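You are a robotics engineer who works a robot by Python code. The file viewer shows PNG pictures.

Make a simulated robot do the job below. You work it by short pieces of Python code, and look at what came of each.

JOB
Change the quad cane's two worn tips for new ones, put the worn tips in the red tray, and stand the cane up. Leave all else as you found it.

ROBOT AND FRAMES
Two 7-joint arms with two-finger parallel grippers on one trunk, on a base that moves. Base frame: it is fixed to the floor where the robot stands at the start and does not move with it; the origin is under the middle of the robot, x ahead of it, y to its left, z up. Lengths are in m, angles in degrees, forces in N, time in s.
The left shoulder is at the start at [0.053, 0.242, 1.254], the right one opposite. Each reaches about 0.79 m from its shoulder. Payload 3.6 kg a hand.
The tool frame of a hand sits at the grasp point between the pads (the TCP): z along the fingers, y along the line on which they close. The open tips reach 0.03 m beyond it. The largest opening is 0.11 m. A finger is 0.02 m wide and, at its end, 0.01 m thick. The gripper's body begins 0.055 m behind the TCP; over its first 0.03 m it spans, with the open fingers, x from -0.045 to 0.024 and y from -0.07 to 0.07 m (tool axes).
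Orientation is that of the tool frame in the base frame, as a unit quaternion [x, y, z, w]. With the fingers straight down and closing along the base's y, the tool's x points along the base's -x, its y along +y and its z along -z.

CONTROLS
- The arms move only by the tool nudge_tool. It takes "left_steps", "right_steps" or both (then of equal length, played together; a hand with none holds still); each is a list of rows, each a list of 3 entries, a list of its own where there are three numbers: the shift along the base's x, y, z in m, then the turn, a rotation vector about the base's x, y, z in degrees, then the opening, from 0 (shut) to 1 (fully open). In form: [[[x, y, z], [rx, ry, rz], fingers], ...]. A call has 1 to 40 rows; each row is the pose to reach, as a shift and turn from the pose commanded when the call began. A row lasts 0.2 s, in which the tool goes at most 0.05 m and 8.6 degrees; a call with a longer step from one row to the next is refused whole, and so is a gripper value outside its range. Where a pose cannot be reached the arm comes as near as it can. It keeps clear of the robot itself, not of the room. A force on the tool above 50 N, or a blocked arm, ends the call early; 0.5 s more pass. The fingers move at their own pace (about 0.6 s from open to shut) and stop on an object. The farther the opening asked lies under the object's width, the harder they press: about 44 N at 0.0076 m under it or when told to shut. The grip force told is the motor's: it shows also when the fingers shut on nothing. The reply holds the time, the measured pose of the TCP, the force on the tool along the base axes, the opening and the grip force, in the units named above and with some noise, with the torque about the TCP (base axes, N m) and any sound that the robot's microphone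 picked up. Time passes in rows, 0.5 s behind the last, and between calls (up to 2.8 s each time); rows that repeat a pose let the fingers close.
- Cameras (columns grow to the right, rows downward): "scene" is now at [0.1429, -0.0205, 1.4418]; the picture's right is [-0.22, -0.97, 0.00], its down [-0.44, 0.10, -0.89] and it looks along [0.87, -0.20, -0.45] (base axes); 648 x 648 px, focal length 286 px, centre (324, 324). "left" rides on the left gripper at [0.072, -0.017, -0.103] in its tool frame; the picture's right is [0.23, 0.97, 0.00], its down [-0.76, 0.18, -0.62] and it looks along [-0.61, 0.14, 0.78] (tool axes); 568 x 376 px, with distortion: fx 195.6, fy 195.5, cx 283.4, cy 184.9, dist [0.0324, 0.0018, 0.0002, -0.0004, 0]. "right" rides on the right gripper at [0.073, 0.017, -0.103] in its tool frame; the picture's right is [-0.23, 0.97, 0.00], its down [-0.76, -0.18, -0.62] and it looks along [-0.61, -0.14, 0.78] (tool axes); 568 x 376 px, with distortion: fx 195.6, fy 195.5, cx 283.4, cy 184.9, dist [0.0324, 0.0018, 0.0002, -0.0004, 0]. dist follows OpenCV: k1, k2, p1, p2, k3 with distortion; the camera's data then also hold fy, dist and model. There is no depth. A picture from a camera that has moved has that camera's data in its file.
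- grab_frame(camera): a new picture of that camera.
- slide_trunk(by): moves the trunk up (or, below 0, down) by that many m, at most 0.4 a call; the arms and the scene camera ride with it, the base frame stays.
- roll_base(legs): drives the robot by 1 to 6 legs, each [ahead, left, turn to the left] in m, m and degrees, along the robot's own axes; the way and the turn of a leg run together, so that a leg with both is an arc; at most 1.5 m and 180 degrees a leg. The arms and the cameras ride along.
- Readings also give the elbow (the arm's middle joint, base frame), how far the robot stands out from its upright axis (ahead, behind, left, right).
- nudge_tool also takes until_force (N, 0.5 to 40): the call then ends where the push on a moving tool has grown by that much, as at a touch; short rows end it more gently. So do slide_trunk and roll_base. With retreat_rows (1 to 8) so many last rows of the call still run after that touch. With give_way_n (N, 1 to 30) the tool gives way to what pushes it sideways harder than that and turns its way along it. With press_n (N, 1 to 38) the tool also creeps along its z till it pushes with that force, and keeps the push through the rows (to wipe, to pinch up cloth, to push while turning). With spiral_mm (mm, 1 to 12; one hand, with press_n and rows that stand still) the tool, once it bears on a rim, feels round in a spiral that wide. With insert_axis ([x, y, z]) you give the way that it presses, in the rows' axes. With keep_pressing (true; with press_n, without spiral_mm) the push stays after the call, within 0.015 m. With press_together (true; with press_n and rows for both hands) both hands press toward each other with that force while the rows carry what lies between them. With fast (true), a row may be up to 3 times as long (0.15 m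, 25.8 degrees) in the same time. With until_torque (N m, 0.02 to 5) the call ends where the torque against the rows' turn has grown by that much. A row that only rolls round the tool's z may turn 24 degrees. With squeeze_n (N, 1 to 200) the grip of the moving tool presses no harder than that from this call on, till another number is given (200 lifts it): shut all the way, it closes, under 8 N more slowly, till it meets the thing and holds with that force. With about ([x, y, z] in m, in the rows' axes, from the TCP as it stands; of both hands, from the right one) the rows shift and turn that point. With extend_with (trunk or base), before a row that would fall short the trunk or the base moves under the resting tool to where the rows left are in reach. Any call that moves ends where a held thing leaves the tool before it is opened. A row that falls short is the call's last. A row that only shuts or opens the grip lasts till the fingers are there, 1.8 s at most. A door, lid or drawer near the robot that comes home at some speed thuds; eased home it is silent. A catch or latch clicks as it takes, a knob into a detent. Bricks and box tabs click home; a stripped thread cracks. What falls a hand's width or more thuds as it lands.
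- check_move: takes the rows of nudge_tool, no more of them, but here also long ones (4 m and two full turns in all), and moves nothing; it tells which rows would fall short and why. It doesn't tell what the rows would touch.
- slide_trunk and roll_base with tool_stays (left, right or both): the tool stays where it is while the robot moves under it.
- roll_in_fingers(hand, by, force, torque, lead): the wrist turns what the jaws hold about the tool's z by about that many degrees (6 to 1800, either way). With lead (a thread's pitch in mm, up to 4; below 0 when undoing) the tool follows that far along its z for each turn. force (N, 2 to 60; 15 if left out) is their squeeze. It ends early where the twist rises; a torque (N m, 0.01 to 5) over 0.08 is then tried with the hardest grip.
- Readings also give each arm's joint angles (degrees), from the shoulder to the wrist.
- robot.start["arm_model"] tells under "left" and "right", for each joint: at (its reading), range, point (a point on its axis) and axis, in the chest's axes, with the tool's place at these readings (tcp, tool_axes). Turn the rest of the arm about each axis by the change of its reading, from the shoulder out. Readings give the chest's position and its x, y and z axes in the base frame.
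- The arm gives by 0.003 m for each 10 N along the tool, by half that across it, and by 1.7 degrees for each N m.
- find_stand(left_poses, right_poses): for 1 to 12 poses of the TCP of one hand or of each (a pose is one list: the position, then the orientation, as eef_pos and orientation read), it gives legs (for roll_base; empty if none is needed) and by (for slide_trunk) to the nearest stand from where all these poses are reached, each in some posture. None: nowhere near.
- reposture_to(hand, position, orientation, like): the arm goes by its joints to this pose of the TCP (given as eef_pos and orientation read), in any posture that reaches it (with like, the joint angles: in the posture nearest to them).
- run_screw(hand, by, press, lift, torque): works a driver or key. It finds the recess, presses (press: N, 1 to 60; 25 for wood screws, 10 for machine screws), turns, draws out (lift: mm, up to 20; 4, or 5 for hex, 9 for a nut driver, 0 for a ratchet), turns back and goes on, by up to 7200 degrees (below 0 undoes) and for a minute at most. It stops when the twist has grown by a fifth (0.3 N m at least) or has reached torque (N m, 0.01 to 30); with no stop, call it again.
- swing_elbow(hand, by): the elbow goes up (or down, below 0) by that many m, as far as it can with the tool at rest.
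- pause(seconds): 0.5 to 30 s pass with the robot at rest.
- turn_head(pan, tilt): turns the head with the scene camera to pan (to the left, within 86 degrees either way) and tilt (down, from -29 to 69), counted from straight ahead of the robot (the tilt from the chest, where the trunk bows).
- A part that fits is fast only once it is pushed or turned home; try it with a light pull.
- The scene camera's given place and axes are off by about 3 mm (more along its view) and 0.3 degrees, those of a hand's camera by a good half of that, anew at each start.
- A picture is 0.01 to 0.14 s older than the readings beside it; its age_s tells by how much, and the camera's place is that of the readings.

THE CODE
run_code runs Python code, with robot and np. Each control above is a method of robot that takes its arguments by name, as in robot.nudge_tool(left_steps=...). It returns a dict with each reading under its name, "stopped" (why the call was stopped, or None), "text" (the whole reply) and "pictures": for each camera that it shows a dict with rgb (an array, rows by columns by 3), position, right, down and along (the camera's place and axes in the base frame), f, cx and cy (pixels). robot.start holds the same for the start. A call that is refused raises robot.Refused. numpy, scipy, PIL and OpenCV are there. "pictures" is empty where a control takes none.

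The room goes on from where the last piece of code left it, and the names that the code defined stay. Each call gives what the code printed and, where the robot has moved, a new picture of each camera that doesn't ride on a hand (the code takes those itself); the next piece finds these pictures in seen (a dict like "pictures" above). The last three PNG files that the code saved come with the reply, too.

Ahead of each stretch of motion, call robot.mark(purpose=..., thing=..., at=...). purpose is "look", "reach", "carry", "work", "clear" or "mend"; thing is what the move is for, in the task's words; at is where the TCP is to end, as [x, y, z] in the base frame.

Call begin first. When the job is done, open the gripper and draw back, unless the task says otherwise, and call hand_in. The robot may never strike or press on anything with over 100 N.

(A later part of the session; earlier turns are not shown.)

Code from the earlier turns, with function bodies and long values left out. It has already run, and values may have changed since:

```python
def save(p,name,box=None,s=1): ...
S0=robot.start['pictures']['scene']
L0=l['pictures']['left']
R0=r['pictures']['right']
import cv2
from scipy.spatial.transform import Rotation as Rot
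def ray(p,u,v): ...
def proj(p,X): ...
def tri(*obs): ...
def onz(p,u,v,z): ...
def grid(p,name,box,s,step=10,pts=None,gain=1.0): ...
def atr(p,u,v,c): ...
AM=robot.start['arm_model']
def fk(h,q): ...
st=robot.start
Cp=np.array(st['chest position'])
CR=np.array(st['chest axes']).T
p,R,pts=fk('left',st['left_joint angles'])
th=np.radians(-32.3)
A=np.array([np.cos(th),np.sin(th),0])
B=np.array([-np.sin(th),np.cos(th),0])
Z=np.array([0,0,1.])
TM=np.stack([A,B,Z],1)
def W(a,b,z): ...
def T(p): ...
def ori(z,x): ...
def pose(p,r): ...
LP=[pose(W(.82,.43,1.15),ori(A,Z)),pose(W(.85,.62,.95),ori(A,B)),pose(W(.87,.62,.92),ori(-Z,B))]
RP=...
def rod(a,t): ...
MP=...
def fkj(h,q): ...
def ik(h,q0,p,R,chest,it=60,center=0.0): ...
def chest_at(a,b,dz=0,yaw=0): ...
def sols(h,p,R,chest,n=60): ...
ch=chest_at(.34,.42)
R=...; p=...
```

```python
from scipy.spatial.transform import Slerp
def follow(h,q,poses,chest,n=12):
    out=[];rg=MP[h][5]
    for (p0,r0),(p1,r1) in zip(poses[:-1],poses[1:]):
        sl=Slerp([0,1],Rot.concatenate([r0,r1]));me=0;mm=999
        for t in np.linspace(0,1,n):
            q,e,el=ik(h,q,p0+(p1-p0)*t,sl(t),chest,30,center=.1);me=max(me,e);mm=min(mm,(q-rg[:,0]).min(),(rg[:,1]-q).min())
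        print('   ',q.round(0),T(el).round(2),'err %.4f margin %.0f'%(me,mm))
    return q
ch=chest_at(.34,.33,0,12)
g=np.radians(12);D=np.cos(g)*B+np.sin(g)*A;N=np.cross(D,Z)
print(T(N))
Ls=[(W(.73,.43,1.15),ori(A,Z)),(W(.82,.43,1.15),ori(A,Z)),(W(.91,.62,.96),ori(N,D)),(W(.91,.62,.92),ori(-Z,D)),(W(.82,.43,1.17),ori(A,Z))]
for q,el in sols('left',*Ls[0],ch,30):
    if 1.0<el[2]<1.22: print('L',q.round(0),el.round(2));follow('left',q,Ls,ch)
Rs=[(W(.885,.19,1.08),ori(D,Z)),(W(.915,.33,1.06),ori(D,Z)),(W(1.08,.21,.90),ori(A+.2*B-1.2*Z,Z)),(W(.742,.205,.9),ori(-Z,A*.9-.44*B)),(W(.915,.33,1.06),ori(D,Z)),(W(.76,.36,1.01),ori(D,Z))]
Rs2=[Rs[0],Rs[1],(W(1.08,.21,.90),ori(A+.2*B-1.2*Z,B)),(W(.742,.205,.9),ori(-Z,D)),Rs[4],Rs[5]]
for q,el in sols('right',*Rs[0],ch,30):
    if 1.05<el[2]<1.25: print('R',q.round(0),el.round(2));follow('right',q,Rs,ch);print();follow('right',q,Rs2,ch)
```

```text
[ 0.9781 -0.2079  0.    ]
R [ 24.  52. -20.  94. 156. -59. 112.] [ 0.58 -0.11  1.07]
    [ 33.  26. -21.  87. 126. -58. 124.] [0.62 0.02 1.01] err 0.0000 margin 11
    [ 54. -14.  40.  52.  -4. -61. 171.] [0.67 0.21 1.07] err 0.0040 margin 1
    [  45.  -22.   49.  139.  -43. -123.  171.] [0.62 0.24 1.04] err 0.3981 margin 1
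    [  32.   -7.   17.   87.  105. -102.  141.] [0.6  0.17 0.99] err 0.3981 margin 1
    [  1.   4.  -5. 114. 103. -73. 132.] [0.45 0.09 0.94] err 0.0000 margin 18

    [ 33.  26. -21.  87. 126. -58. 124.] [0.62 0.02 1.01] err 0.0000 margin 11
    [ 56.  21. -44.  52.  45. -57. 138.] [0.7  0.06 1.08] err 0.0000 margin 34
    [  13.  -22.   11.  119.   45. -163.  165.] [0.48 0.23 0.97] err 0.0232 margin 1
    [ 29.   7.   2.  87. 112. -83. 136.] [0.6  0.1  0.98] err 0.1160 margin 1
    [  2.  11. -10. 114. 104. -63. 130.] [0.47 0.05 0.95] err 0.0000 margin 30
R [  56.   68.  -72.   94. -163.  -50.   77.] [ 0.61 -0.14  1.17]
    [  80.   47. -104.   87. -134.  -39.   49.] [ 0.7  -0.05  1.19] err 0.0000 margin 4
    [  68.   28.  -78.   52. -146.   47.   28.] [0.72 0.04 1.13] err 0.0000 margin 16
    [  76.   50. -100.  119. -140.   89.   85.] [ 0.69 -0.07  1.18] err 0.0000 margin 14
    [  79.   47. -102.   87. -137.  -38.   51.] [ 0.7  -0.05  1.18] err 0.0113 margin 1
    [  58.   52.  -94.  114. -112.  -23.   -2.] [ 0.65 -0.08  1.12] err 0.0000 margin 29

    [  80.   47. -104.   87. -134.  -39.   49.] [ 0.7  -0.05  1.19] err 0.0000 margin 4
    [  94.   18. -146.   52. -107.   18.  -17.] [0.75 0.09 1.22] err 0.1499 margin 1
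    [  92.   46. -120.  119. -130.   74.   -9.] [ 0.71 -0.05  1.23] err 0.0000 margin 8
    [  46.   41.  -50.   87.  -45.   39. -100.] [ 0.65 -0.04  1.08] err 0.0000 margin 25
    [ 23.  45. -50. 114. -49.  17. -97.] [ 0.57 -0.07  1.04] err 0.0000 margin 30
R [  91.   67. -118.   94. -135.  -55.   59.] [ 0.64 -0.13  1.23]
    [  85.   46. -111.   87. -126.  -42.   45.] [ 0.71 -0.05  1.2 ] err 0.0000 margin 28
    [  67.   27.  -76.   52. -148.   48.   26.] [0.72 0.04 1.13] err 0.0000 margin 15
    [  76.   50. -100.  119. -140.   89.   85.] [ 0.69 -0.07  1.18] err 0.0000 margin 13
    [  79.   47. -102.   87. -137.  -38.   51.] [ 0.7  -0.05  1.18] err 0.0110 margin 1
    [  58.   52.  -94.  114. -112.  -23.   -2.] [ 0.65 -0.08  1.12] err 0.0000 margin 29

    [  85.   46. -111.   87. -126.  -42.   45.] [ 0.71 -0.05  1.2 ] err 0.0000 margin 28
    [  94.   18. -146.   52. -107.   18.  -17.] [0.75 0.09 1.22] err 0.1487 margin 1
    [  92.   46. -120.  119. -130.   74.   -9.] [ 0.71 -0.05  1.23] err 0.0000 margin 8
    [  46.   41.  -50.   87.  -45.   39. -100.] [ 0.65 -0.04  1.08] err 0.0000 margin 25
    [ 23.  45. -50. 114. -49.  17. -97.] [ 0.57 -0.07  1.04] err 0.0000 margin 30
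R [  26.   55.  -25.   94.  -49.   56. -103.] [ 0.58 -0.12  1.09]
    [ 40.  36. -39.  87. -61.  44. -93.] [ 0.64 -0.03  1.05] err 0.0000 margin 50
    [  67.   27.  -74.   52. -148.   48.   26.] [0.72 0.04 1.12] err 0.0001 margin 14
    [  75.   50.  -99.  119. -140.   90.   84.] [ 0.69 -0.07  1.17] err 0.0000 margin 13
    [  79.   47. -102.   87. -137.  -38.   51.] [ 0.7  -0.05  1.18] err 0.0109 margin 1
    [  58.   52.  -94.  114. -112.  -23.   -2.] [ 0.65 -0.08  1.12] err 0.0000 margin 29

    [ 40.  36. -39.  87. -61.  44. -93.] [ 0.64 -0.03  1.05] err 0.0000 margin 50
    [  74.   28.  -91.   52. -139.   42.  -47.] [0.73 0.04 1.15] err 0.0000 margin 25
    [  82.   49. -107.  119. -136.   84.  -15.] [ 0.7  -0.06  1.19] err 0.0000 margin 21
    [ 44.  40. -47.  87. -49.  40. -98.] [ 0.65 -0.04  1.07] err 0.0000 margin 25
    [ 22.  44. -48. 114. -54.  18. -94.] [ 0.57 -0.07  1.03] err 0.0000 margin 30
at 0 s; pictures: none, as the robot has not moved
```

```python
for stand in [(.34,.33,0,12),(.34,.38,0,6),(.35,.34,0,0)]:
  ch=chest_at(*stand);print('STAND',stand)
  for sgn in (1,-1):
    Ls=[(W(.74,.43,1.15),ori(A,sgn*Z)),(W(.82,.43,1.15),ori(A,sgn*Z)),(W(.91,.62,.96),ori(N,sgn*D)),(W(.91,.62,.92),ori(-Z,sgn*D)),(W(.82,.43,1.17),ori(A,sgn*Z))]
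    for q,el in sols('left',*Ls[0],ch,40):
        print('L',sgn,q.round(0),el.round(2))
        if el[2]<1.22: follow('left',q,Ls,ch)
```

```text
STAND (0.34, 0.33, 0, 12)
L 1 [  16.    4.  -52.  137.  -21.  -78. -124.] [0.41 0.59 0.95]
    [  35.    8.  -54.  122.  -12.  -81. -108.] [0.5  0.63 0.99] err 0.0000 margin 7
    [ 25.  22. -30.  82.  -6.   0. -56.] [0.44 0.71 0.99] err 0.0000 margin 22
    [  75.    9.  -72.   36.   97. -100.  -58.] [0.63 0.66 1.16] err 0.0000 margin 32
    [  91.   19. -104.  124.   28. -116.  -41.] [0.62 0.71 1.23] err 0.0000 margin 20
L 1 [ -10.  -22.  -38.  137.  -20.  -48. -170.] [0.32 0.44 0.98]
    [  28.    3.  -49.  122.  -15.  -75. -118.] [0.48 0.6  0.98] err 0.0000 margin 7
    [ 25.  22. -30.  82.   5.   0. -67.] [0.44 0.71 0.99] err 0.0000 margin 22
    [  73.    8.  -61.   36.   89. -104.  -57.] [0.63 0.66 1.15] err 0.0000 margin 31
    [  86.   20.  -99.  124.   24. -114.  -47.] [0.62 0.72 1.2 ] err 0.0000 margin 20
L 1 [ 115.    2. -129.  137.   68. -150.   16.] [0.64 0.63 1.34]
L 1 [ 24.   9. -58. 137. 111.  88.  17.] [0.45 0.63 0.97]
    [ 37.  10. -56. 122. 122.  83.  27.] [0.51 0.64 1.  ] err 0.0000 margin 7
    [ 25.  22. -30.  82. 154.  -0. 144.] [0.44 0.71 0.99] err 0.0000 margin 10
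    [ 133.  -16. -146.  103.  163.    7.  171.] [0.61 0.53 1.42] err 0.7183 margin 1
    [ 109.   12. -120.  124.  140.  118.   80.] [0.63 0.68 1.31] err 0.7183 margin 1
L 1 [  97.   13. -117.  137.  110.  149.   50.] [0.64 0.69 1.25]
L -1 [ -2. -13. -42. 137. -24. -58.  27.] [0.35 0.49 0.95]
    [ 21.  -4. -42. 122. -18. -67.  49.] [0.45 0.56 0.96] err 0.0000 margin 7
    [ 25.  22. -30.  82.  28.   0.  91.] [0.44 0.71 0.99] err 0.0000 margin 20
    [  66.    2.  -33.   36.   66. -113.  120.] [0.62 0.63 1.12] err 0.0000 margin 25
    [  64.   19.  -79.  124.    9. -104.  107.] [0.58 0.71 1.1 ] err 0.0000 margin 20
L -1 [ 23.   9. -58. 137. -18. -87.  67.] [0.44 0.62 0.96]
    [ 33.   7. -53. 122. -13. -79.  69.] [0.5  0.63 0.99] err 0.0000 margin 7
    [ 25.  22. -30.  82.   8.   0. 110.] [0.44 0.71 0.99] err 0.0000 margin 22
    [  70.    6.  -50.   36.   80. -108.  122.] [0.62 0.65 1.14] err 0.0000 margin 29
    [  72.   20.  -85.  124.   14. -108.  116.] [0.6  0.72 1.14] err 0.0000 margin 20
L -1 [  49.   19.  -77.  137.   -1. -112.  100.] [0.53 0.7  1.04]
    [ 50.  16. -69. 122.  -3. -93.  92.] [0.55 0.69 1.04] err 0.0000 margin 7
    [ 25.  22. -30.  82. -15.   0. 133.] [0.44 0.71 0.99] err 0.0000 margin 22
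    [  74.    8.  -66.   36.   92. -102.  122.] [0.63 0.66 1.15] err 0.0000 margin 31
    [  79.   20.  -92.  124.   19. -111.  124.] [0.61 0.72 1.17] err 0.0000 margin 20
L -1 [  89.   17. -110.  137.   40. -144.  157.] [0.63 0.7  1.21]
    [  71.   21.  -88.  122.   11. -107.  118.] [0.59 0.72 1.13] err 0.0000 margin 7
    [ 25.  22. -30.  82. -37.   0. 155.] [0.44 0.71 0.99] err 0.0000 margin 12
    [ 77.   9. -75.  36. 100. -98. 122.] [0.63 0.66 1.16] err 0.0000 margin 18
    [  83.   20.  -96.  124.   22. -113.  129.] [0.61 0.72 1.19] err 0.0000 margin 20
L -1 [  16.    4.  -52.  137.  114.   78. -168.] [0.41 0.59 0.95]
    [  49.   16.  -68.  122.  121.   93. -144.] [0.54 0.68 1.04] err 0.0000 margin 6
    [ 25.  22. -30.  82. 124.  -0.  -6.] [0.44 0.71 0.99] err 0.0000 margin 22
    [  89.    8. -119.   36.  134.  -80.  115.] [0.64 0.66 1.21] err 0.2134 margin 1
    [  96.   17. -108.  124.   31. -117.  145.] [0.63 0.71 1.25] err 0.0000 margin 8
L -1 [  52.   20.  -80.  137.  106.  114. -152.] [0.54 0.7  1.05]
    [  63.   20.  -81.  122.  122.  102. -135.] [0.58 0.71 1.1 ] err 0.0000 margin 7
    [ 28.  26. -37.  82.  91.   6.  30.] [0.44 0.72 1.  ] err 0.0001 margin 22
    [  89.    8. -119.   36.  134.  -80.  115.] [0.64 0.66 1.21] err 0.2134 margin 1
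    [  96.   17. -108.  124.   31. -117.  145.] [0.63 0.71 1.25] err 0.0000 margin 8
STAND (0.34, 0.38, 0, 6)
L 1 [  23.    4.  -62.  134.  -24.  -94. -109.] [0.48 0.64 0.96]
    [  36.    7.  -58.  122.  -15.  -90. -102.] [0.54 0.66 0.99] err 0.0000 margin 10
    [ 17.  20. -24.  91. -28.  -7. -36.] [0.44 0.73 0.97] err 0.0000 margin 22
    [  71.   18.  -69.   54.   97. -105.  -42.] [0.64 0.72 1.14] err 0.0000 margin 41
    [  93.   14. -106.  123.   40. -130.  -30.] [0.67 0.71 1.24] err 0.0000 margin 21
L 1 [  -4.  -16.  -46.  134.  -38.  -58. -146.] [0.35 0.52 0.96]
    [  27.   -0.  -50.  122.  -22.  -80. -115.] [0.5  0.62 0.97] err 0.0000 margin 10
    [ 16.  18. -22.  91. -10.  -6. -56.] [0.44 0.72 0.97] err 0.0000 margin 22
    [  65.   14.  -53.   54.   88. -113.  -42.] [0.64 0.71 1.12] err 0.0000 margin 37
    [  86.   16.  -99.  123.   33. -128.  -39.] [0.66 0.72 1.2 ] err 0.0000 margin 21
L 1 [ 119.   -7. -129.  134.   95. -163.   38.] [0.66 0.59 1.36]
L 1 [ 24.   5. -63. 134.  99.  96.  15.] [0.48 0.64 0.96]
    [ 36.   6. -58. 122. 112.  90.  24.] [0.54 0.65 0.99] err 0.0000 margin 10
    [ 17.  21. -25.  90. 143.   7. 147.] [0.44 0.73 0.97] err 0.0000 margin 21
    [ 134.  -12. -146.  111.  163.   16.  171.] [0.63 0.57 1.42] err 0.7069 margin 1
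    [ 110.    8. -120.  123.  138.  131.   74.] [0.67 0.68 1.32] err 0.7069 margin 1
L 1 [-11. -22. -44. 134. 116.  49.  -2.] [0.32 0.49 0.98]
    [ 24.  -3. -48. 122. 114.  76.  17.] [0.49 0.6  0.97] err 0.0000 margin 4
    [ 17.  20. -23.  90. 153.   6. 136.] [0.44 0.73 0.97] err 0.0000 margin 11
    [ 134.  -12. -146.  111.  163.   16.  171.] [0.63 0.57 1.42] err 0.7069 margin 1
    [ 110.    8. -120.  123.  138.  131.   74.] [0.67 0.68 1.32] err 0.7069 margin 1
L 1 [  80.   12. -104.  134.   85.  163.   18.] [0.66 0.7  1.17]
    [ 59.  16. -79. 122. 113. 111.  36.] [0.61 0.71 1.08] err 0.0000 margin 10
    [ 20.  25. -30.  90. 122.  11. 171.] [0.45 0.75 0.98] err 0.0001 margin 1
    [ 134.  -12. -146.  111.  163.   16.  171.] [0.63 0.57 1.42] err 0.7069 margin 1
    [ 110.    8. -120.  123.  138.  131.   74.] [0.67 0.68 1.32] err 0.7069 margin 1
L -1 [ 14.  -1. -56. 134. -30. -82.  59.] [0.43 0.6  0.95]
    [ 27.   0. -51. 122. -21. -80.  65.] [0.5  0.62 0.97] err 0.0000 margin 10
    [ 16.  17. -21.  91.   0.  -6. 113.] [0.44 0.72 0.96] err 0.0000 margin 22
    [  58.    7.  -31.   54.   71. -124.  135.] [0.63 0.68 1.09] err 0.0000 margin 30
    [  65.   16.  -80.  123.   13. -116.  113.] [0.63 0.71 1.1 ] err 0.0000 margin 21
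L -1 [  44.   12.  -76.  134.   -5. -119.   98.] [0.56 0.69 1.02]
    [ 45.  11. -66. 122.  -7. -99.  90.] [0.57 0.68 1.02] err 0.0000 margin 10
    [ 17.  19. -23.  91. -23.  -6. 138.] [0.44 0.73 0.97] err 0.0000 margin 22
    [  63.   12.  -46.   54.   83. -117.  138.] [0.63 0.7  1.11] err 0.0000 margin 34
    [  72.   17.  -86.  123.   19. -121.  122.] [0.64 0.72 1.13] err 0.0000 margin 21
L -1 [  74.   14.  -99.  134.   38. -154.  150.] [0.65 0.7  1.14]
    [  62.   16.  -82.  122.    9. -114.  113.] [0.62 0.71 1.09] err 0.0000 margin 10
    [ 18.  22. -26.  91. -41.  -8. 160.] [0.45 0.74 0.97] err 0.0000 margin 9
    [  65.   15.  -54.   54.   88. -113.  138.] [0.64 0.71 1.12] err 0.0000 margin 18
    [  75.   17.  -89.  123.   22. -123.  126.] [0.65 0.72 1.15] err 0.0000 margin 18
L -1 [   9.   -4.  -53.  134.  104.   76. -169.] [0.41 0.58 0.95]
    [  41.    9.  -63.  122.  112.   96. -153.] [0.56 0.67 1.01] err 0.0000 margin 3
    [ 21.  26. -32.  91. 118.  13.  -4.] [0.45 0.76 0.98] err 0.0000 margin 20
    [  96.   14. -127.   54.  134.  -72.  125.] [0.67 0.71 1.24] err 0.2745 margin 1
    [  93.   14. -106.  123.   40. -130.  150.] [0.67 0.71 1.24] err 0.0058 margin 1
L -1 [  41.   12.  -74.  134.   96.  115. -162.] [0.55 0.68 1.01]
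    [  53.   14.  -73.  122.  112.  107. -147.] [0.6  0.7  1.05] err 0.0000 margin 10
    [ 28.  34. -48.  91. 107.  25.  11.] [0.47 0.8  1.01] err 0.0000 margin 22
    [  96.   14. -127.   54.  134.  -72.  125.] [0.67 0.71 1.24] err 0.2745 margin 1
    [  93.   14. -106.  123.   40. -130.  150.] [0.67 0.71 1.24] err 0.0058 margin 1
STAND (0.35, 0.34, 0, 0)
at 0 s; pictures: none, as the robot has not moved
```

```python
standp=W(.335,.39,0);standh=np.degrees(th)+5
Rs_=Rot.from_euler('z',standh,degrees=True)
g=np.radians(10);D=np.cos(g)*B+np.sin(g)*A;N=np.cross(D,Z)
def pre(p,r): return Rs_.inv().apply(p-standp),Rs_.inv()*r
pl,rl=pre(W(.735,.43,1.16),ori(A,Z));pr,rr=pre(W(.78,.21,1.10),ori(D+.25*A,Z))
ql,e,el=ik('left',[40,10,-72,130,-10,-105,-95],pl,rl,(Cp,CR));print(pl,ql,e,el)
qr,e,el=ik('right',[35,55,-50,100,-45,50,-103],pr,rr,(Cp,CR));print(pr,qr,e,el)
for h,q in (('left',ql),('right',qr)):
    q0=np.array(st[h+'_joint angles'])
    print([ (Cp+CR@fkj(h,q0+(q-q0)*t)[0]).round(2).tolist() for t in np.linspace(0,1,7)])
def fl(v): return [float(x) for x in v]
robot.mark(purpose='reach',thing='quad cane',at=fl(pl))
try:
    r=robot.reposture_to(hand='left',position=fl(pl),orientation=fl(rl.as_quat()),like=fl(ql));print(r['text'])
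    robot.mark(purpose='reach',thing='worn tips',at=fl(pr))
    r=robot.reposture_to(hand='right',position=fl(pr),orientation=fl(rr.as_quat()),like=fl(qr));print(r['text'])
except robot.Refused as ex: print('refused',ex)
```

```text
[0.402 0.005 1.16 ] [  35.9789    7.5712  -69.7692  134.0442  -12.3421 -111.6036  -93.6897] 1.8058457139678934e-05 [0.2214 0.2567 0.9912]
[ 0.4276 -0.2181  1.1   ] [  10.7357   70.3451  -24.4548  119.1304  -22.4564   30.8663 -110.8294] 8.945526842410727e-05 [ 0.0906 -0.5304  1.1419]
[[0.38, 0.11, 1.4], [0.42, 0.0, 1.29], [0.38, -0.11, 1.23], [0.34, -0.18, 1.26], [0.36, -0.17, 1.28], [0.4, -0.09, 1.25], [0.4, 0.0, 1.16]]
[[0.36, -0.11, 1.41], [0.39, -0.1, 1.33], [0.39, -0.09, 1.28], [0.4, -0.1, 1.24], [0.42, -0.13, 1.2], [0.43, -0.17, 1.16], [0.43, -0.22, 1.1]]
refused it found no way there; nothing moved
at 0 s; pictures: scene
```

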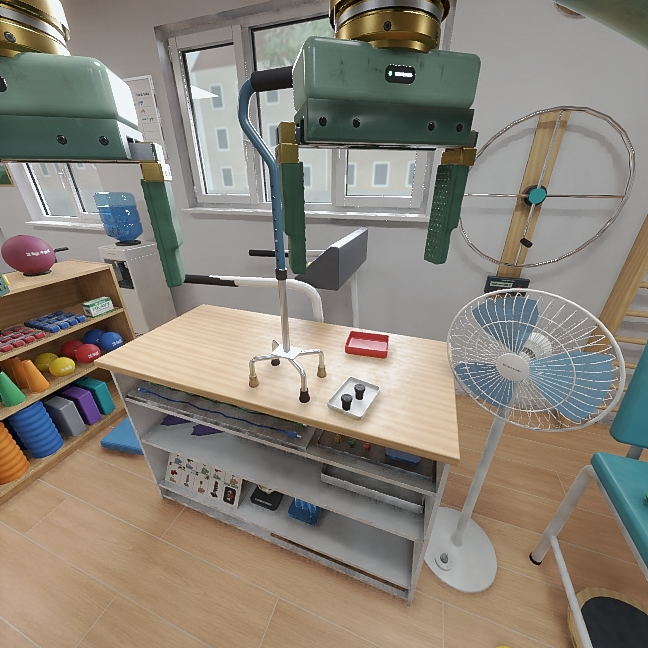

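```python
pr,rr=pre(W(.80,.20,1.08),ori(D+.15*A,Z))
qr,e,el=ik('right',[35,60,-55,110,-45,40,-103],pr,rr,(Cp,CR));print(pr,qr,e,el)
robot.mark(purpose='reach',thing='worn tips',at=fl(pr))
r=robot.reposture_to(hand='right',position=fl(pr),orientation=fl(rr.as_quat()),like=fl(qr));print(r['text'])
robot.mark(purpose='reach',thing='quad cane',at=fl(pl))
try:
    r=robot.reposture_to(hand='left',position=fl(pl),orientation=fl(rl.as_quat()),like=fl(ql));print(r['text'])
except robot.Refused as ex: print('refused',ex)
```

```text
[ 0.4467 -0.2298  1.08  ] [  22.4612   68.2801  -35.7766  108.3825  -24.9443   43.4943 -115.9421] 6.530432535167408e-07 [ 0.1145 -0.5242  1.1367]
time_s: 4.5
left_eef_pos: [0.3821, 0.1056, 1.4012]
left_orientation: [-0.009, 1.0, -0.001, -0.001]
left_force: [-0.1, 0.0, -0.7]
left_torque: [0.0, -0.01, 0.01]
left_finger_gap: 0.1099
left_grip_force: 0.0
left_joint angles: [147.3, 22.9, -99.2, 82.5, -95.0, 136.8, -167.7]
left_elbow: [0.2433, 0.336, 1.487]
right_eef_pos: [0.4474, -0.2301, 1.0793]
right_orientation: [0.59, 0.388, 0.59, -0.392]
right_force: [-0.4, -0.1, 0.5]
right_torque: [-0.01, 0.0, 0.01]
right_finger_gap: 0.11
right_grip_force: 0.0
right_joint angles: [25.0, 69.5, -39.2, 108.7, -21.7, 42.9, -118.0]
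right_elbow: [0.1164, -0.5275, 1.1395]
trunk travel left (down, up): [-0.369, 0.394]
robot x, y, heading: [0.0009, -0.0012, -0.2]
stands out: [0.519, 0.289, 0.406, 0.601]
chest position: [0.0344, -0.0003, 1.2546]
chest axes: [[0.9956, 0.0, -0.0934], [0.0, 1.0, 0.0001], [0.0934, -0.0001, 0.9956]]
head pan, tilt: [-12.9, 26.5]
refused it found no way there; nothing moved
at 4 s; pictures: scene
```

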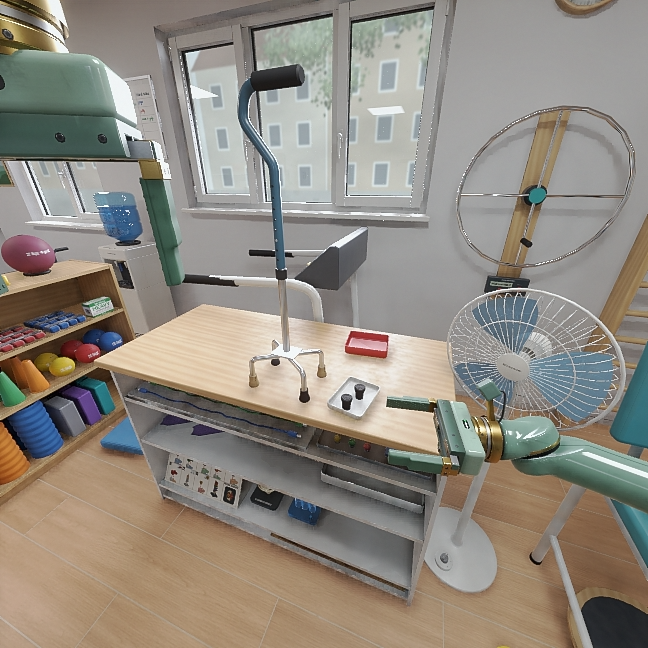

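```python
S1=seen['scene']
def state():
    global cur
    cur=robot.grab_frame(camera='scene');return cur
s=state();print(s.keys())
def dev(h,q0,q):
    P=np.array([Cp+CR@fkj(h,q0+(q-q0)*t)[0] for t in np.linspace(0,1,15)])
    d=P[-1]-P[0];t=np.clip((P-P[0])@d/(d@d),0,1)
    return np.linalg.norm(P-P[0]-t[:,None]*d,axis=1).max(),min(P[0,2],P[-1,2])-P[:,2].min(),P[:,1].min()
q0=np.array(r['left_joint angles'])
for p_ in ([.42,.05,1.16],[.46,.08,1.17],[.48,.15,1.17],[.42,.0,1.2]):
  for yaw in (-5,-25,-45):
    R_=Rot.from_euler('z',yaw,degrees=True)*ori([1,0,0],Z)
    for seed in ([30,20,-60,120,-30,-60,-100],[80,35,-110,120,0,-70,-60]):
        q,e,el=ik('left',seed,np.array(p_),R_,(Cp,CR));print(p_,yaw,q.round(0),round(e,4),el.round(2),np.round(dev('left',q0,q),3))
```

```text
dict_keys(['stopped', 'text', 'taken', 'pictures'])
[0.42, 0.05, 1.16] -5 [  23.    9.  -55.  139.  -18.  -92. -112.] 0.0001 [0.17 0.27 0.96] [ 0.251  0.    -0.163]
[0.42, 0.05, 1.16] -5 [  64.   23.  -88.  139.   19. -134.  -55.] 0.0001 [0.31 0.34 1.1 ] [ 0.211  0.    -0.137]
[0.42, 0.05, 1.16] -25 [  30.   28.  -53.  143.    0.  -75. -111.] 0.005 [0.19 0.37 1.  ] [ 0.197  0.    -0.11 ]
[0.42, 0.05, 1.16] -25 [  79.   38. -100.  143.    6.  -98.  -59.] 0.0046 [0.3  0.41 1.18] [ 0.155  0.    -0.086]
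[0.42, 0.05, 1.16] -45 [  43.   46.  -57.  141.    8.  -45. -110.] 0.0002 [0.21 0.45 1.08] [ 0.133  0.    -0.05 ]
[0.42, 0.05, 1.16] -45 [  91.   50. -109.  141.  -15.  -57.  -59.] 0.0 [0.27 0.47 1.23] [ 0.085  0.    -0.026]
[0.46, 0.08, 1.17] -5 [  28.   14.  -47.  137.   -9.  -90. -111.] 0.0 [0.19 0.3  0.98] [ 0.252  0.    -0.145]
[0.46, 0.08, 1.17] -5 [  73.   32.  -89.  137.   20. -122.  -54.] 0.0 [0.31 0.38 1.15] [ 0.203  0.    -0.109]
[0.46, 0.08, 1.17] -25 [  36.   35.  -48.  140.    7.  -68. -109.] 0.0001 [0.21 0.4  1.03] [ 0.19   0.    -0.086]
[0.46, 0.08, 1.17] -25 [  86.   46. -101.  140.    4.  -84.  -59.] 0.0 [0.29 0.45 1.21] [ 0.145  0.    -0.055]
[0.46, 0.08, 1.17] -45 [  48.   52.  -56.  134.   12.  -34. -112.] 0.0 [0.21 0.47 1.11] [ 0.127  0.    -0.025]
[0.46, 0.08, 1.17] -45 [  95.   56. -109.  134.  -21.  -44.  -56.] 0.0 [0.25 0.48 1.24] [0.078 0.    0.007]
[0.48, 0.15, 1.17] -5 [  29.   30.  -39.  139.    1.  -83. -107.] 0.0 [0.18 0.38 1.01] [ 0.219  0.    -0.098]
[0.48, 0.15, 1.17] -5 [  80.   48.  -94.  139.   14. -106.  -54.] 0.0001 [0.27 0.45 1.19] [ 0.18   0.    -0.054]
[0.48, 0.15, 1.17] -25 [  35.   51.  -43.  138.    8.  -54. -104.] 0.0 [0.18 0.47 1.08] [ 0.155  0.    -0.031]
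[0.48, 0.15, 1.17] -25 [  92.   61. -106.  138.   -7.  -65.  -58.] 0.0 [0.23 0.5  1.24] [0.124 0.    0.01 ]
[0.48, 0.15, 1.17] -45 [  47.   64.  -53.  130.    8.  -16. -110.] 0.0001 [0.17 0.51 1.15] [0.102 0.    0.025]
[0.48, 0.15, 1.17] -45 [  93.   68. -106.  130.  -40.  -26.  -47.] 0.0 [0.2  0.52 1.24] [0.069 0.    0.075]
[0.42, 0.0, 1.2] -5 [  29.   -4.  -57.  133.  -17. -100. -115.] 0.0 [0.19 0.2  0.98] [ 0.257  0.    -0.2  ]
[0.42, 0.0, 1.2] -5 [  67.   11.  -82.  133.   28. -142.  -56.] 0.0 [0.33 0.27 1.11] [ 0.213  0.    -0.173]
[0.42, 0.0, 1.2] -25 [  35.   12.  -53.  140.    6.  -87. -116.] 0.0 [0.22 0.28 1.  ] [ 0.218  0.    -0.153]
[0.42, 0.0, 1.2] -25 [  82.   26.  -92.  140.   21. -108.  -60.] 0.0001 [0.34 0.36 1.19] [ 0.165  0.    -0.129]
[0.42, 0.0, 1.2] -45 [  49.   32.  -56.  140.   20.  -60. -114.] 0.0 [0.25 0.39 1.06] [ 0.158  0.    -0.095]
[0.42, 0.0, 1.2] -45 [  95.   39. -103.  140.    2.  -66.  -62.] 0.0 [0.31 0.42 1.25] [ 0.099  0.    -0.075]
at 4 s; pictures: none, as the robot has not moved
```

```python
pl=np.array([.415,.015,1.16]);rl=Rot.from_euler('z',-17,degrees=True)*ori([1,0,0],Z)
ql,e,el=ik('left',[82,30,-103,138,15,-115,-55],pl,rl,(Cp,CR));print(ql,e,el,dev('left',q0,ql))
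robot.mark(purpose='reach',thing='quad cane',at=fl(pl))
try:
    r=robot.reposture_to(hand='left',position=fl(pl),orientation=fl(rl.as_quat()),like=fl(ql));print(r['text'])
except robot.Refused as ex: print('refused',ex)
```

```text
[  76.1343   23.8711  -97.3281  138.7831   18.5927 -121.8149  -51.5083] 2.921649564158441e-05 [0.3325 0.3425 1.1541] (np.float64(0.17917613402464036), np.float64(0.0), np.float64(-0.1340689938431139))
time_s: 9.8
left_eef_pos: [0.4148, 0.0149, 1.1599]
left_orientation: [0.7, -0.105, 0.698, 0.106]
left_force: [-0.2, 0.0, -0.2]
left_torque: [0.0, 0.01, 0.03]
left_finger_gap: 0.1099
left_grip_force: 0.0
left_joint angles: [82.3, 23.1, -102.3, 139.1, 23.5, -125.2, -43.8]
left_elbow: [0.3416, 0.3382, 1.1813]
right_eef_pos: [0.4474, -0.2295, 1.0809]
right_orientation: [0.59, 0.387, 0.59, -0.391]
right_force: [-0.7, -0.1, -0.4]
right_torque: [0.01, 0.04, -0.01]
right_finger_gap: 0.11
right_grip_force: 0.0
right_joint angles: [25.0, 69.5, -39.2, 108.7, -21.7, 42.9, -118.0]
right_elbow: [0.1172, -0.5273, 1.1439]
trunk travel left (down, up): [-0.369, 0.394]
robot x, y, heading: [0.0009, -0.0012, -0.2]
stands out: [0.519, 0.289, 0.407, 0.601]
chest position: [0.0339, -0.0002, 1.2554]
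chest axes: [[0.9957, 0.0, -0.0929], [0.0, 1.0, 0.0002], [0.0929, -0.0002, 0.9957]]
head pan, tilt: [-12.9, 26.5]
at 10 s; pictures: scene
```

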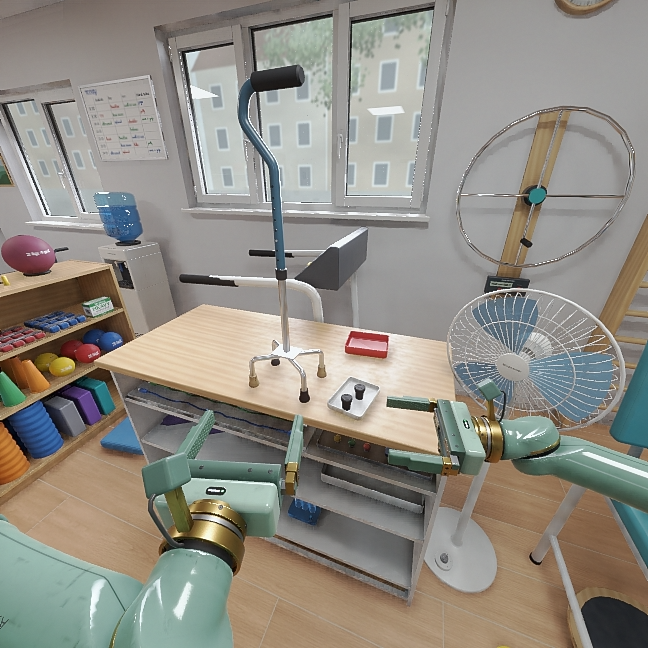

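```python
def pic(c): return robot.grab_frame(camera=c)['pictures'][c]
S1=pic('scene');L1=pic('left');R1=pic('right')
save(L1,'a.png',None,2);save(R1,'b.png',None,2)
print(proj(L1,[[.92,-.076,.86]]))
u,v=proj(L1,[[.92,-.076,.86]])[0].astype(int)
grid(L1,'c.png',(u-70,v-70,u+170,v+70),6)
```

```text
[[247.1697 154.9385]]
at 10 s; pictures: a.png, b.png, c.png
```

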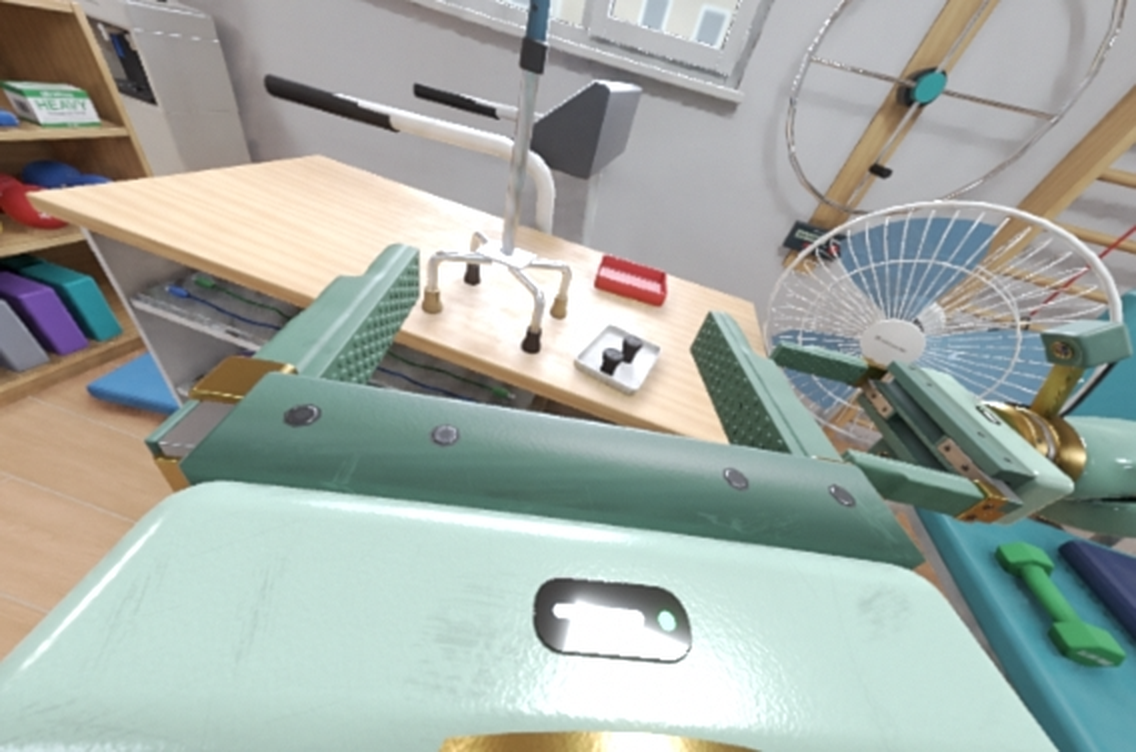

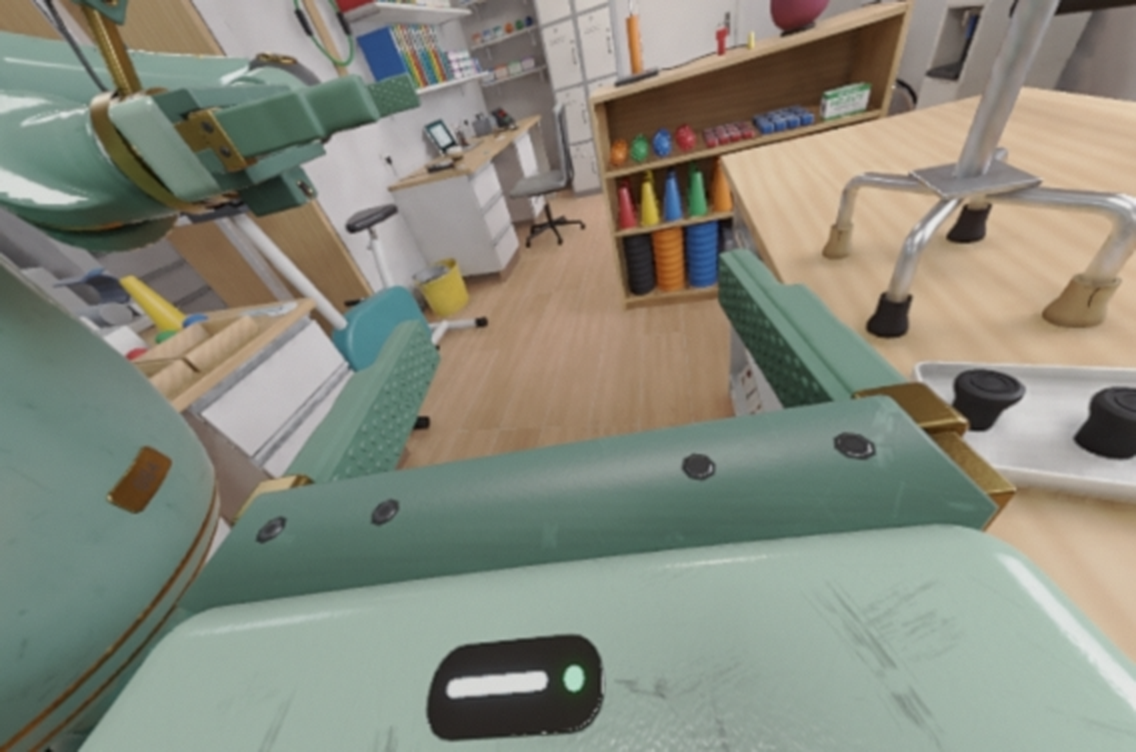

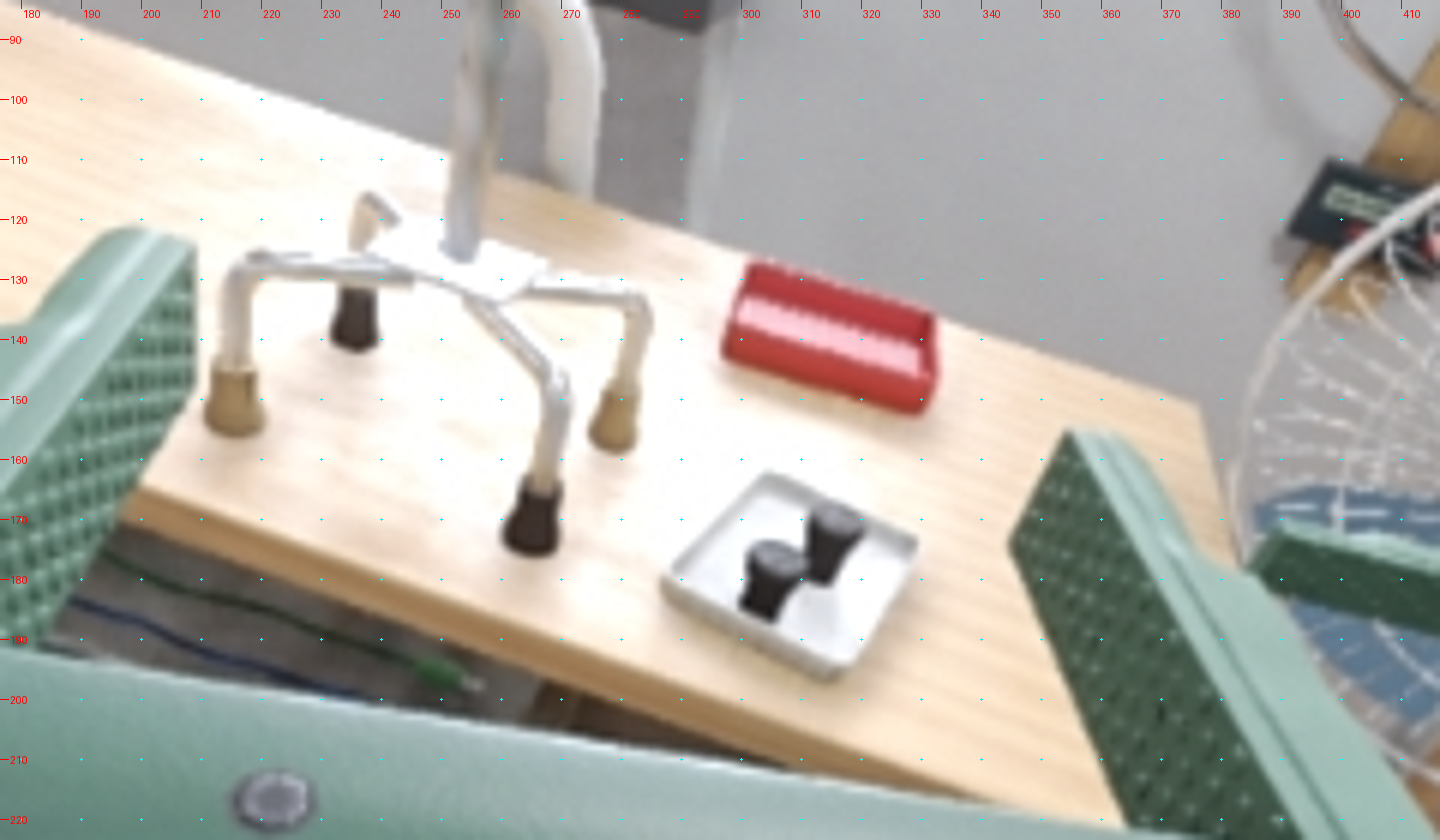

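```python
for n,obs in dict(shaftbase=[(S1,286.3,350.5),(L1,253.3,125.8),(R1,485,86.5)],blackF=[(S1,304,398),(L1,265,172.5),(R1,444,163)],tanL=[(S1,253.3,383.7),(L1,215.5,153),(R1,417,126.5)],tanR=[(S1,321.3,374),(L1,278.5,156),(R1,537,157.5)],new1=[(S1,346.2,396.5),(L1,306,176.5),(R1,494.5,191.5)],FL=[(S1,94,361),(L1,13,97.5),(R1,360,78.5)],BL=[(S1,203,304),(L1,158,77),(R1,513,43.5)]).items():
    X,e=tri(*obs);print(n,X,T(X),e)
grid(R1,'a.png',(400,50,568,240),6)
```

```text
shaftbase [ 0.9136 -0.0796  0.9713] [0.8148 0.4209 0.9713] [0.0045, 0.0028, 0.0019]
blackF [ 0.8099 -0.1141  0.8621] [0.7455 0.3363 0.8621] [0.0038, 0.0034, 0.0011]
tanL [0.9109 0.0329 0.8633] [0.7524 0.5146 0.8633] [0.0039, 0.0045, 0.0018]
tanR [ 0.917  -0.1914  0.8605] [0.8774 0.3282 0.8605] [0.0043, 0.003, 0.0016]
new1 [ 0.7444 -0.2244  0.8987] [0.7491 0.2081 0.8987] [0.0021, 0.0023, 0.0016]
FL [1.1863 0.5985 0.8571] [0.6829 1.1398 0.8571] [0.0061, 0.0037, 0.0035]
BL [1.7194 0.2981 0.844 ] [1.2941 1.1708 0.844 ] [0.0105, 0.0023, 0.0082]
at 10 s; pictures: a.png
```

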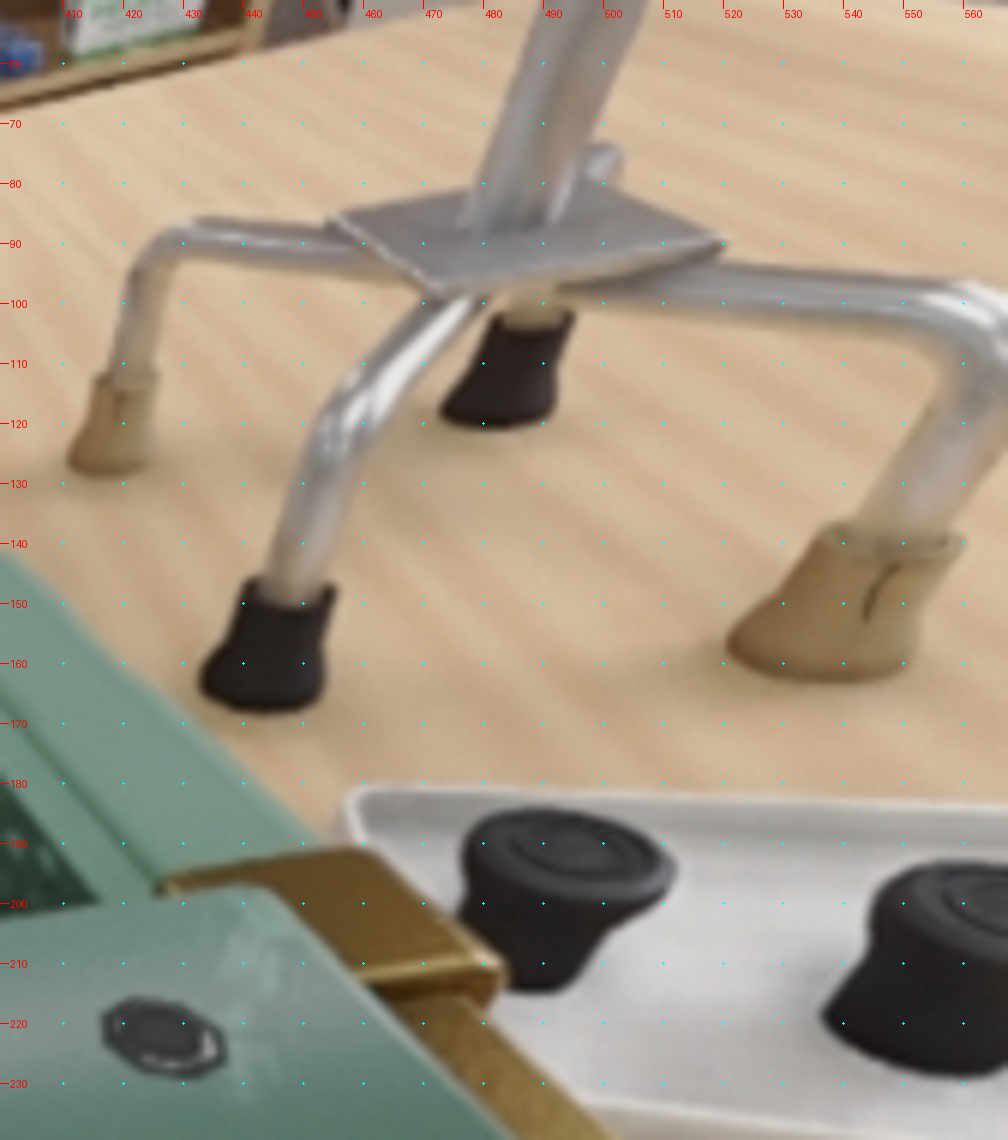

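```python
standp=W(.328,.385,0)
x0,y0,h0=r['robot x, y, heading']
dth=np.radians(standh-h0)
v=Rot.from_euler('z',-np.radians(h0)-dth/2).apply(standp-[x0,y0,0])/np.sinc(dth/2/np.pi)
print(standp,v)
robot.mark(purpose='reach',thing='quad cane',at=fl(standp+Rs_.apply(pl)))
r=robot.roll_base(legs=[[float(v[0]),float(v[1]),float(np.degrees(dth))]]);print(r['text'])
robot.mark(purpose='look',thing='quad cane',at=fl(r['left_eef_pos']))
r=robot.turn_head(pan=-3,tilt=40)
S2=pic('scene');L2=pic('left');R2=pic('right')
save(L2,'a.png',None,2);save(R2,'b.png',None,2)
```

```text
[0.483  0.1502 0.    ] [0.4363 0.2641 0.    ]
time_s: 15.2
left_eef_pos: [0.8589, -0.021, 1.1591]
left_orientation: [0.655, -0.266, 0.655, 0.266]
left_force: [-0.1, -0.1, 0.1]
left_torque: [0.03, 0.01, -0.01]
left_finger_gap: 0.1099
left_grip_force: 0.2
left_joint angles: [82.4, 23.2, -102.4, 139.1, 23.4, -125.0, -43.8]
left_elbow: [0.9405, 0.2988, 1.182]
right_eef_pos: [0.7768, -0.253, 1.0802]
right_orientation: [0.664, 0.24, 0.665, -0.243]
right_force: [-0.6, 0.9, -0.3]
right_torque: [0.0, -0.01, -0.02]
right_finger_gap: 0.11
right_grip_force: 0.1
right_joint angles: [25.0, 69.5, -39.2, 108.7, -21.7, 42.9, -118.0]
right_elbow: [0.3471, -0.3705, 1.1436]
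trunk travel left (down, up): [-0.369, 0.394]
robot x, y, heading: [0.4804, 0.1551, -26.9]
stands out: [0.518, 0.318, 0.408, 0.602]
chest position: [0.5134, 0.1382, 1.2564]
chest axes: [[0.8879, -0.4506, -0.0927], [0.4525, 0.8917, 0.0005], [0.0824, -0.0424, 0.9957]]
head pan, tilt: [-12.9, 26.5]
at 16 s; pictures: scene, a.png, b.png
```

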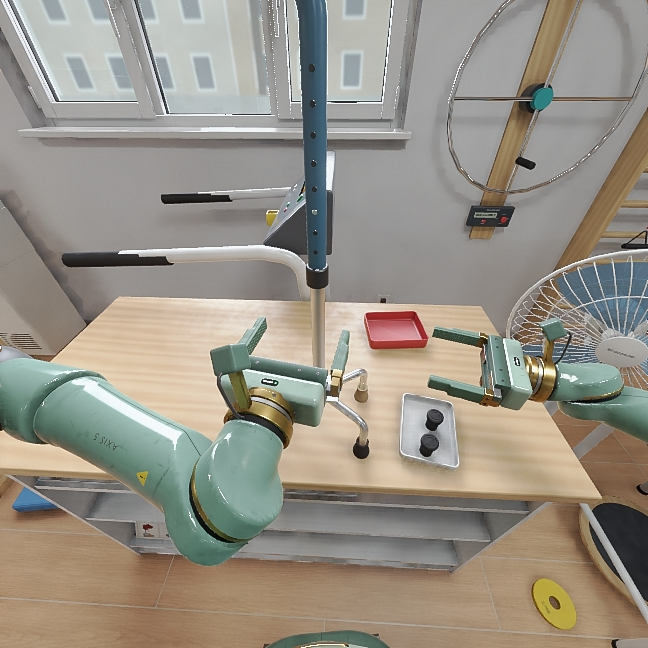

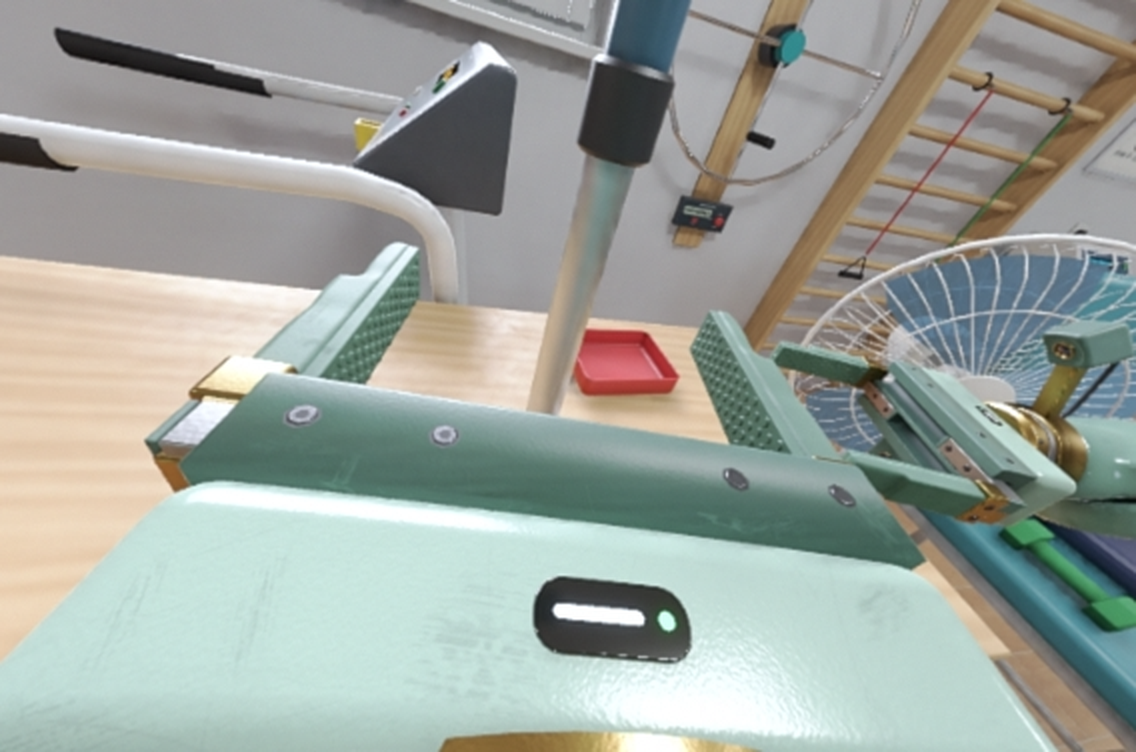

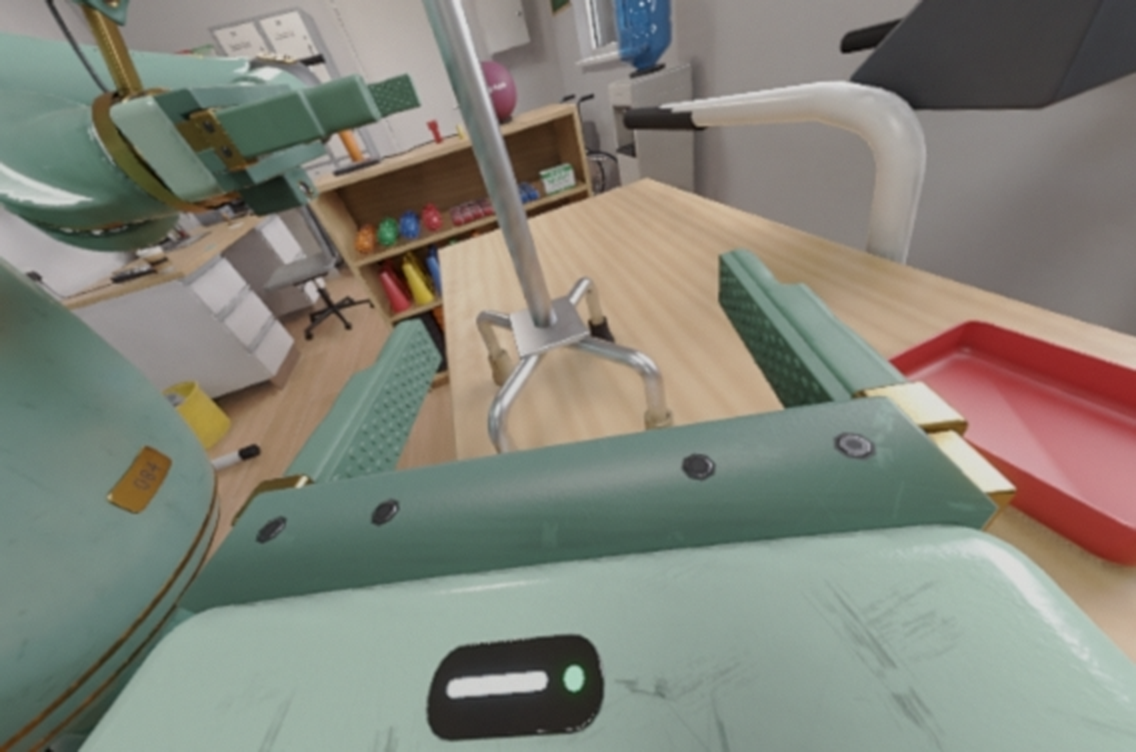

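```python
print(r['text'])
grid(S2,'a.png',(300,295,480,480),6)
grid(R2,'b.png',(195,0,365,240),4,gain=1.3)
grid(L2,'c.png',(240,0,370,220),4)
def chest(r): return np.array(r['chest position']),np.array(r['chest axes']).T
def joints(r,h):
    cp,cR=chest(r);return cp+fkj(h,r[h+'_joint angles'])[2]@cR.T
J=joints(r,'left');print(proj(S2,J[3:]),(J[5]-S2['position'])@S2['along'],proj(R2,J[3:]),(J[5]-R2['position'])@R2['along'])
```

```text
time_s: 16.3
left_eef_pos: [0.8592, -0.0208, 1.1589]
left_orientation: [0.657, -0.264, 0.655, 0.265]
left_force: [0.9, 0.0, 0.1]
left_torque: [-0.02, 0.01, -0.01]
left_finger_gap: 0.1099
left_grip_force: 0.0
left_joint angles: [82.4, 23.2, -102.4, 139.1, 23.4, -125.1, -43.8]
left_elbow: [0.9405, 0.2988, 1.182]
right_eef_pos: [0.7771, -0.2528, 1.0801]
right_orientation: [0.664, 0.24, 0.665, -0.243]
right_force: [0.1, 0.4, 0.0]
right_torque: [0.02, -0.02, -0.01]
right_finger_gap: 0.11
right_grip_force: 0.1
right_joint angles: [25.0, 69.5, -39.2, 108.7, -21.7, 42.9, -118.0]
right_elbow: [0.3471, -0.3705, 1.1436]
trunk travel left (down, up): [-0.369, 0.394]
robot x, y, heading: [0.4802, 0.1551, -26.9]
stands out: [0.519, 0.318, 0.408, 0.601]
chest position: [0.5137, 0.1384, 1.2564]
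chest axes: [[0.888, -0.4504, -0.093], [0.4524, 0.8918, 0.0001], [0.0829, -0.0422, 0.9957]]
head pan, tilt: [-3.1, 40.0]
[[-18.6518 385.028 ]
 [ 71.9525 403.9977]
 [225.7221 493.4195]
 [254.0084 433.2022]] 0.23722986277156685 [[146.0799  49.4342]
 [134.7198  58.8678]
 [ 39.9731  85.0126]
 [ 80.0965  74.898 ]] 0.2744963441958566
at 16 s; pictures: a.png, b.png, c.png
```

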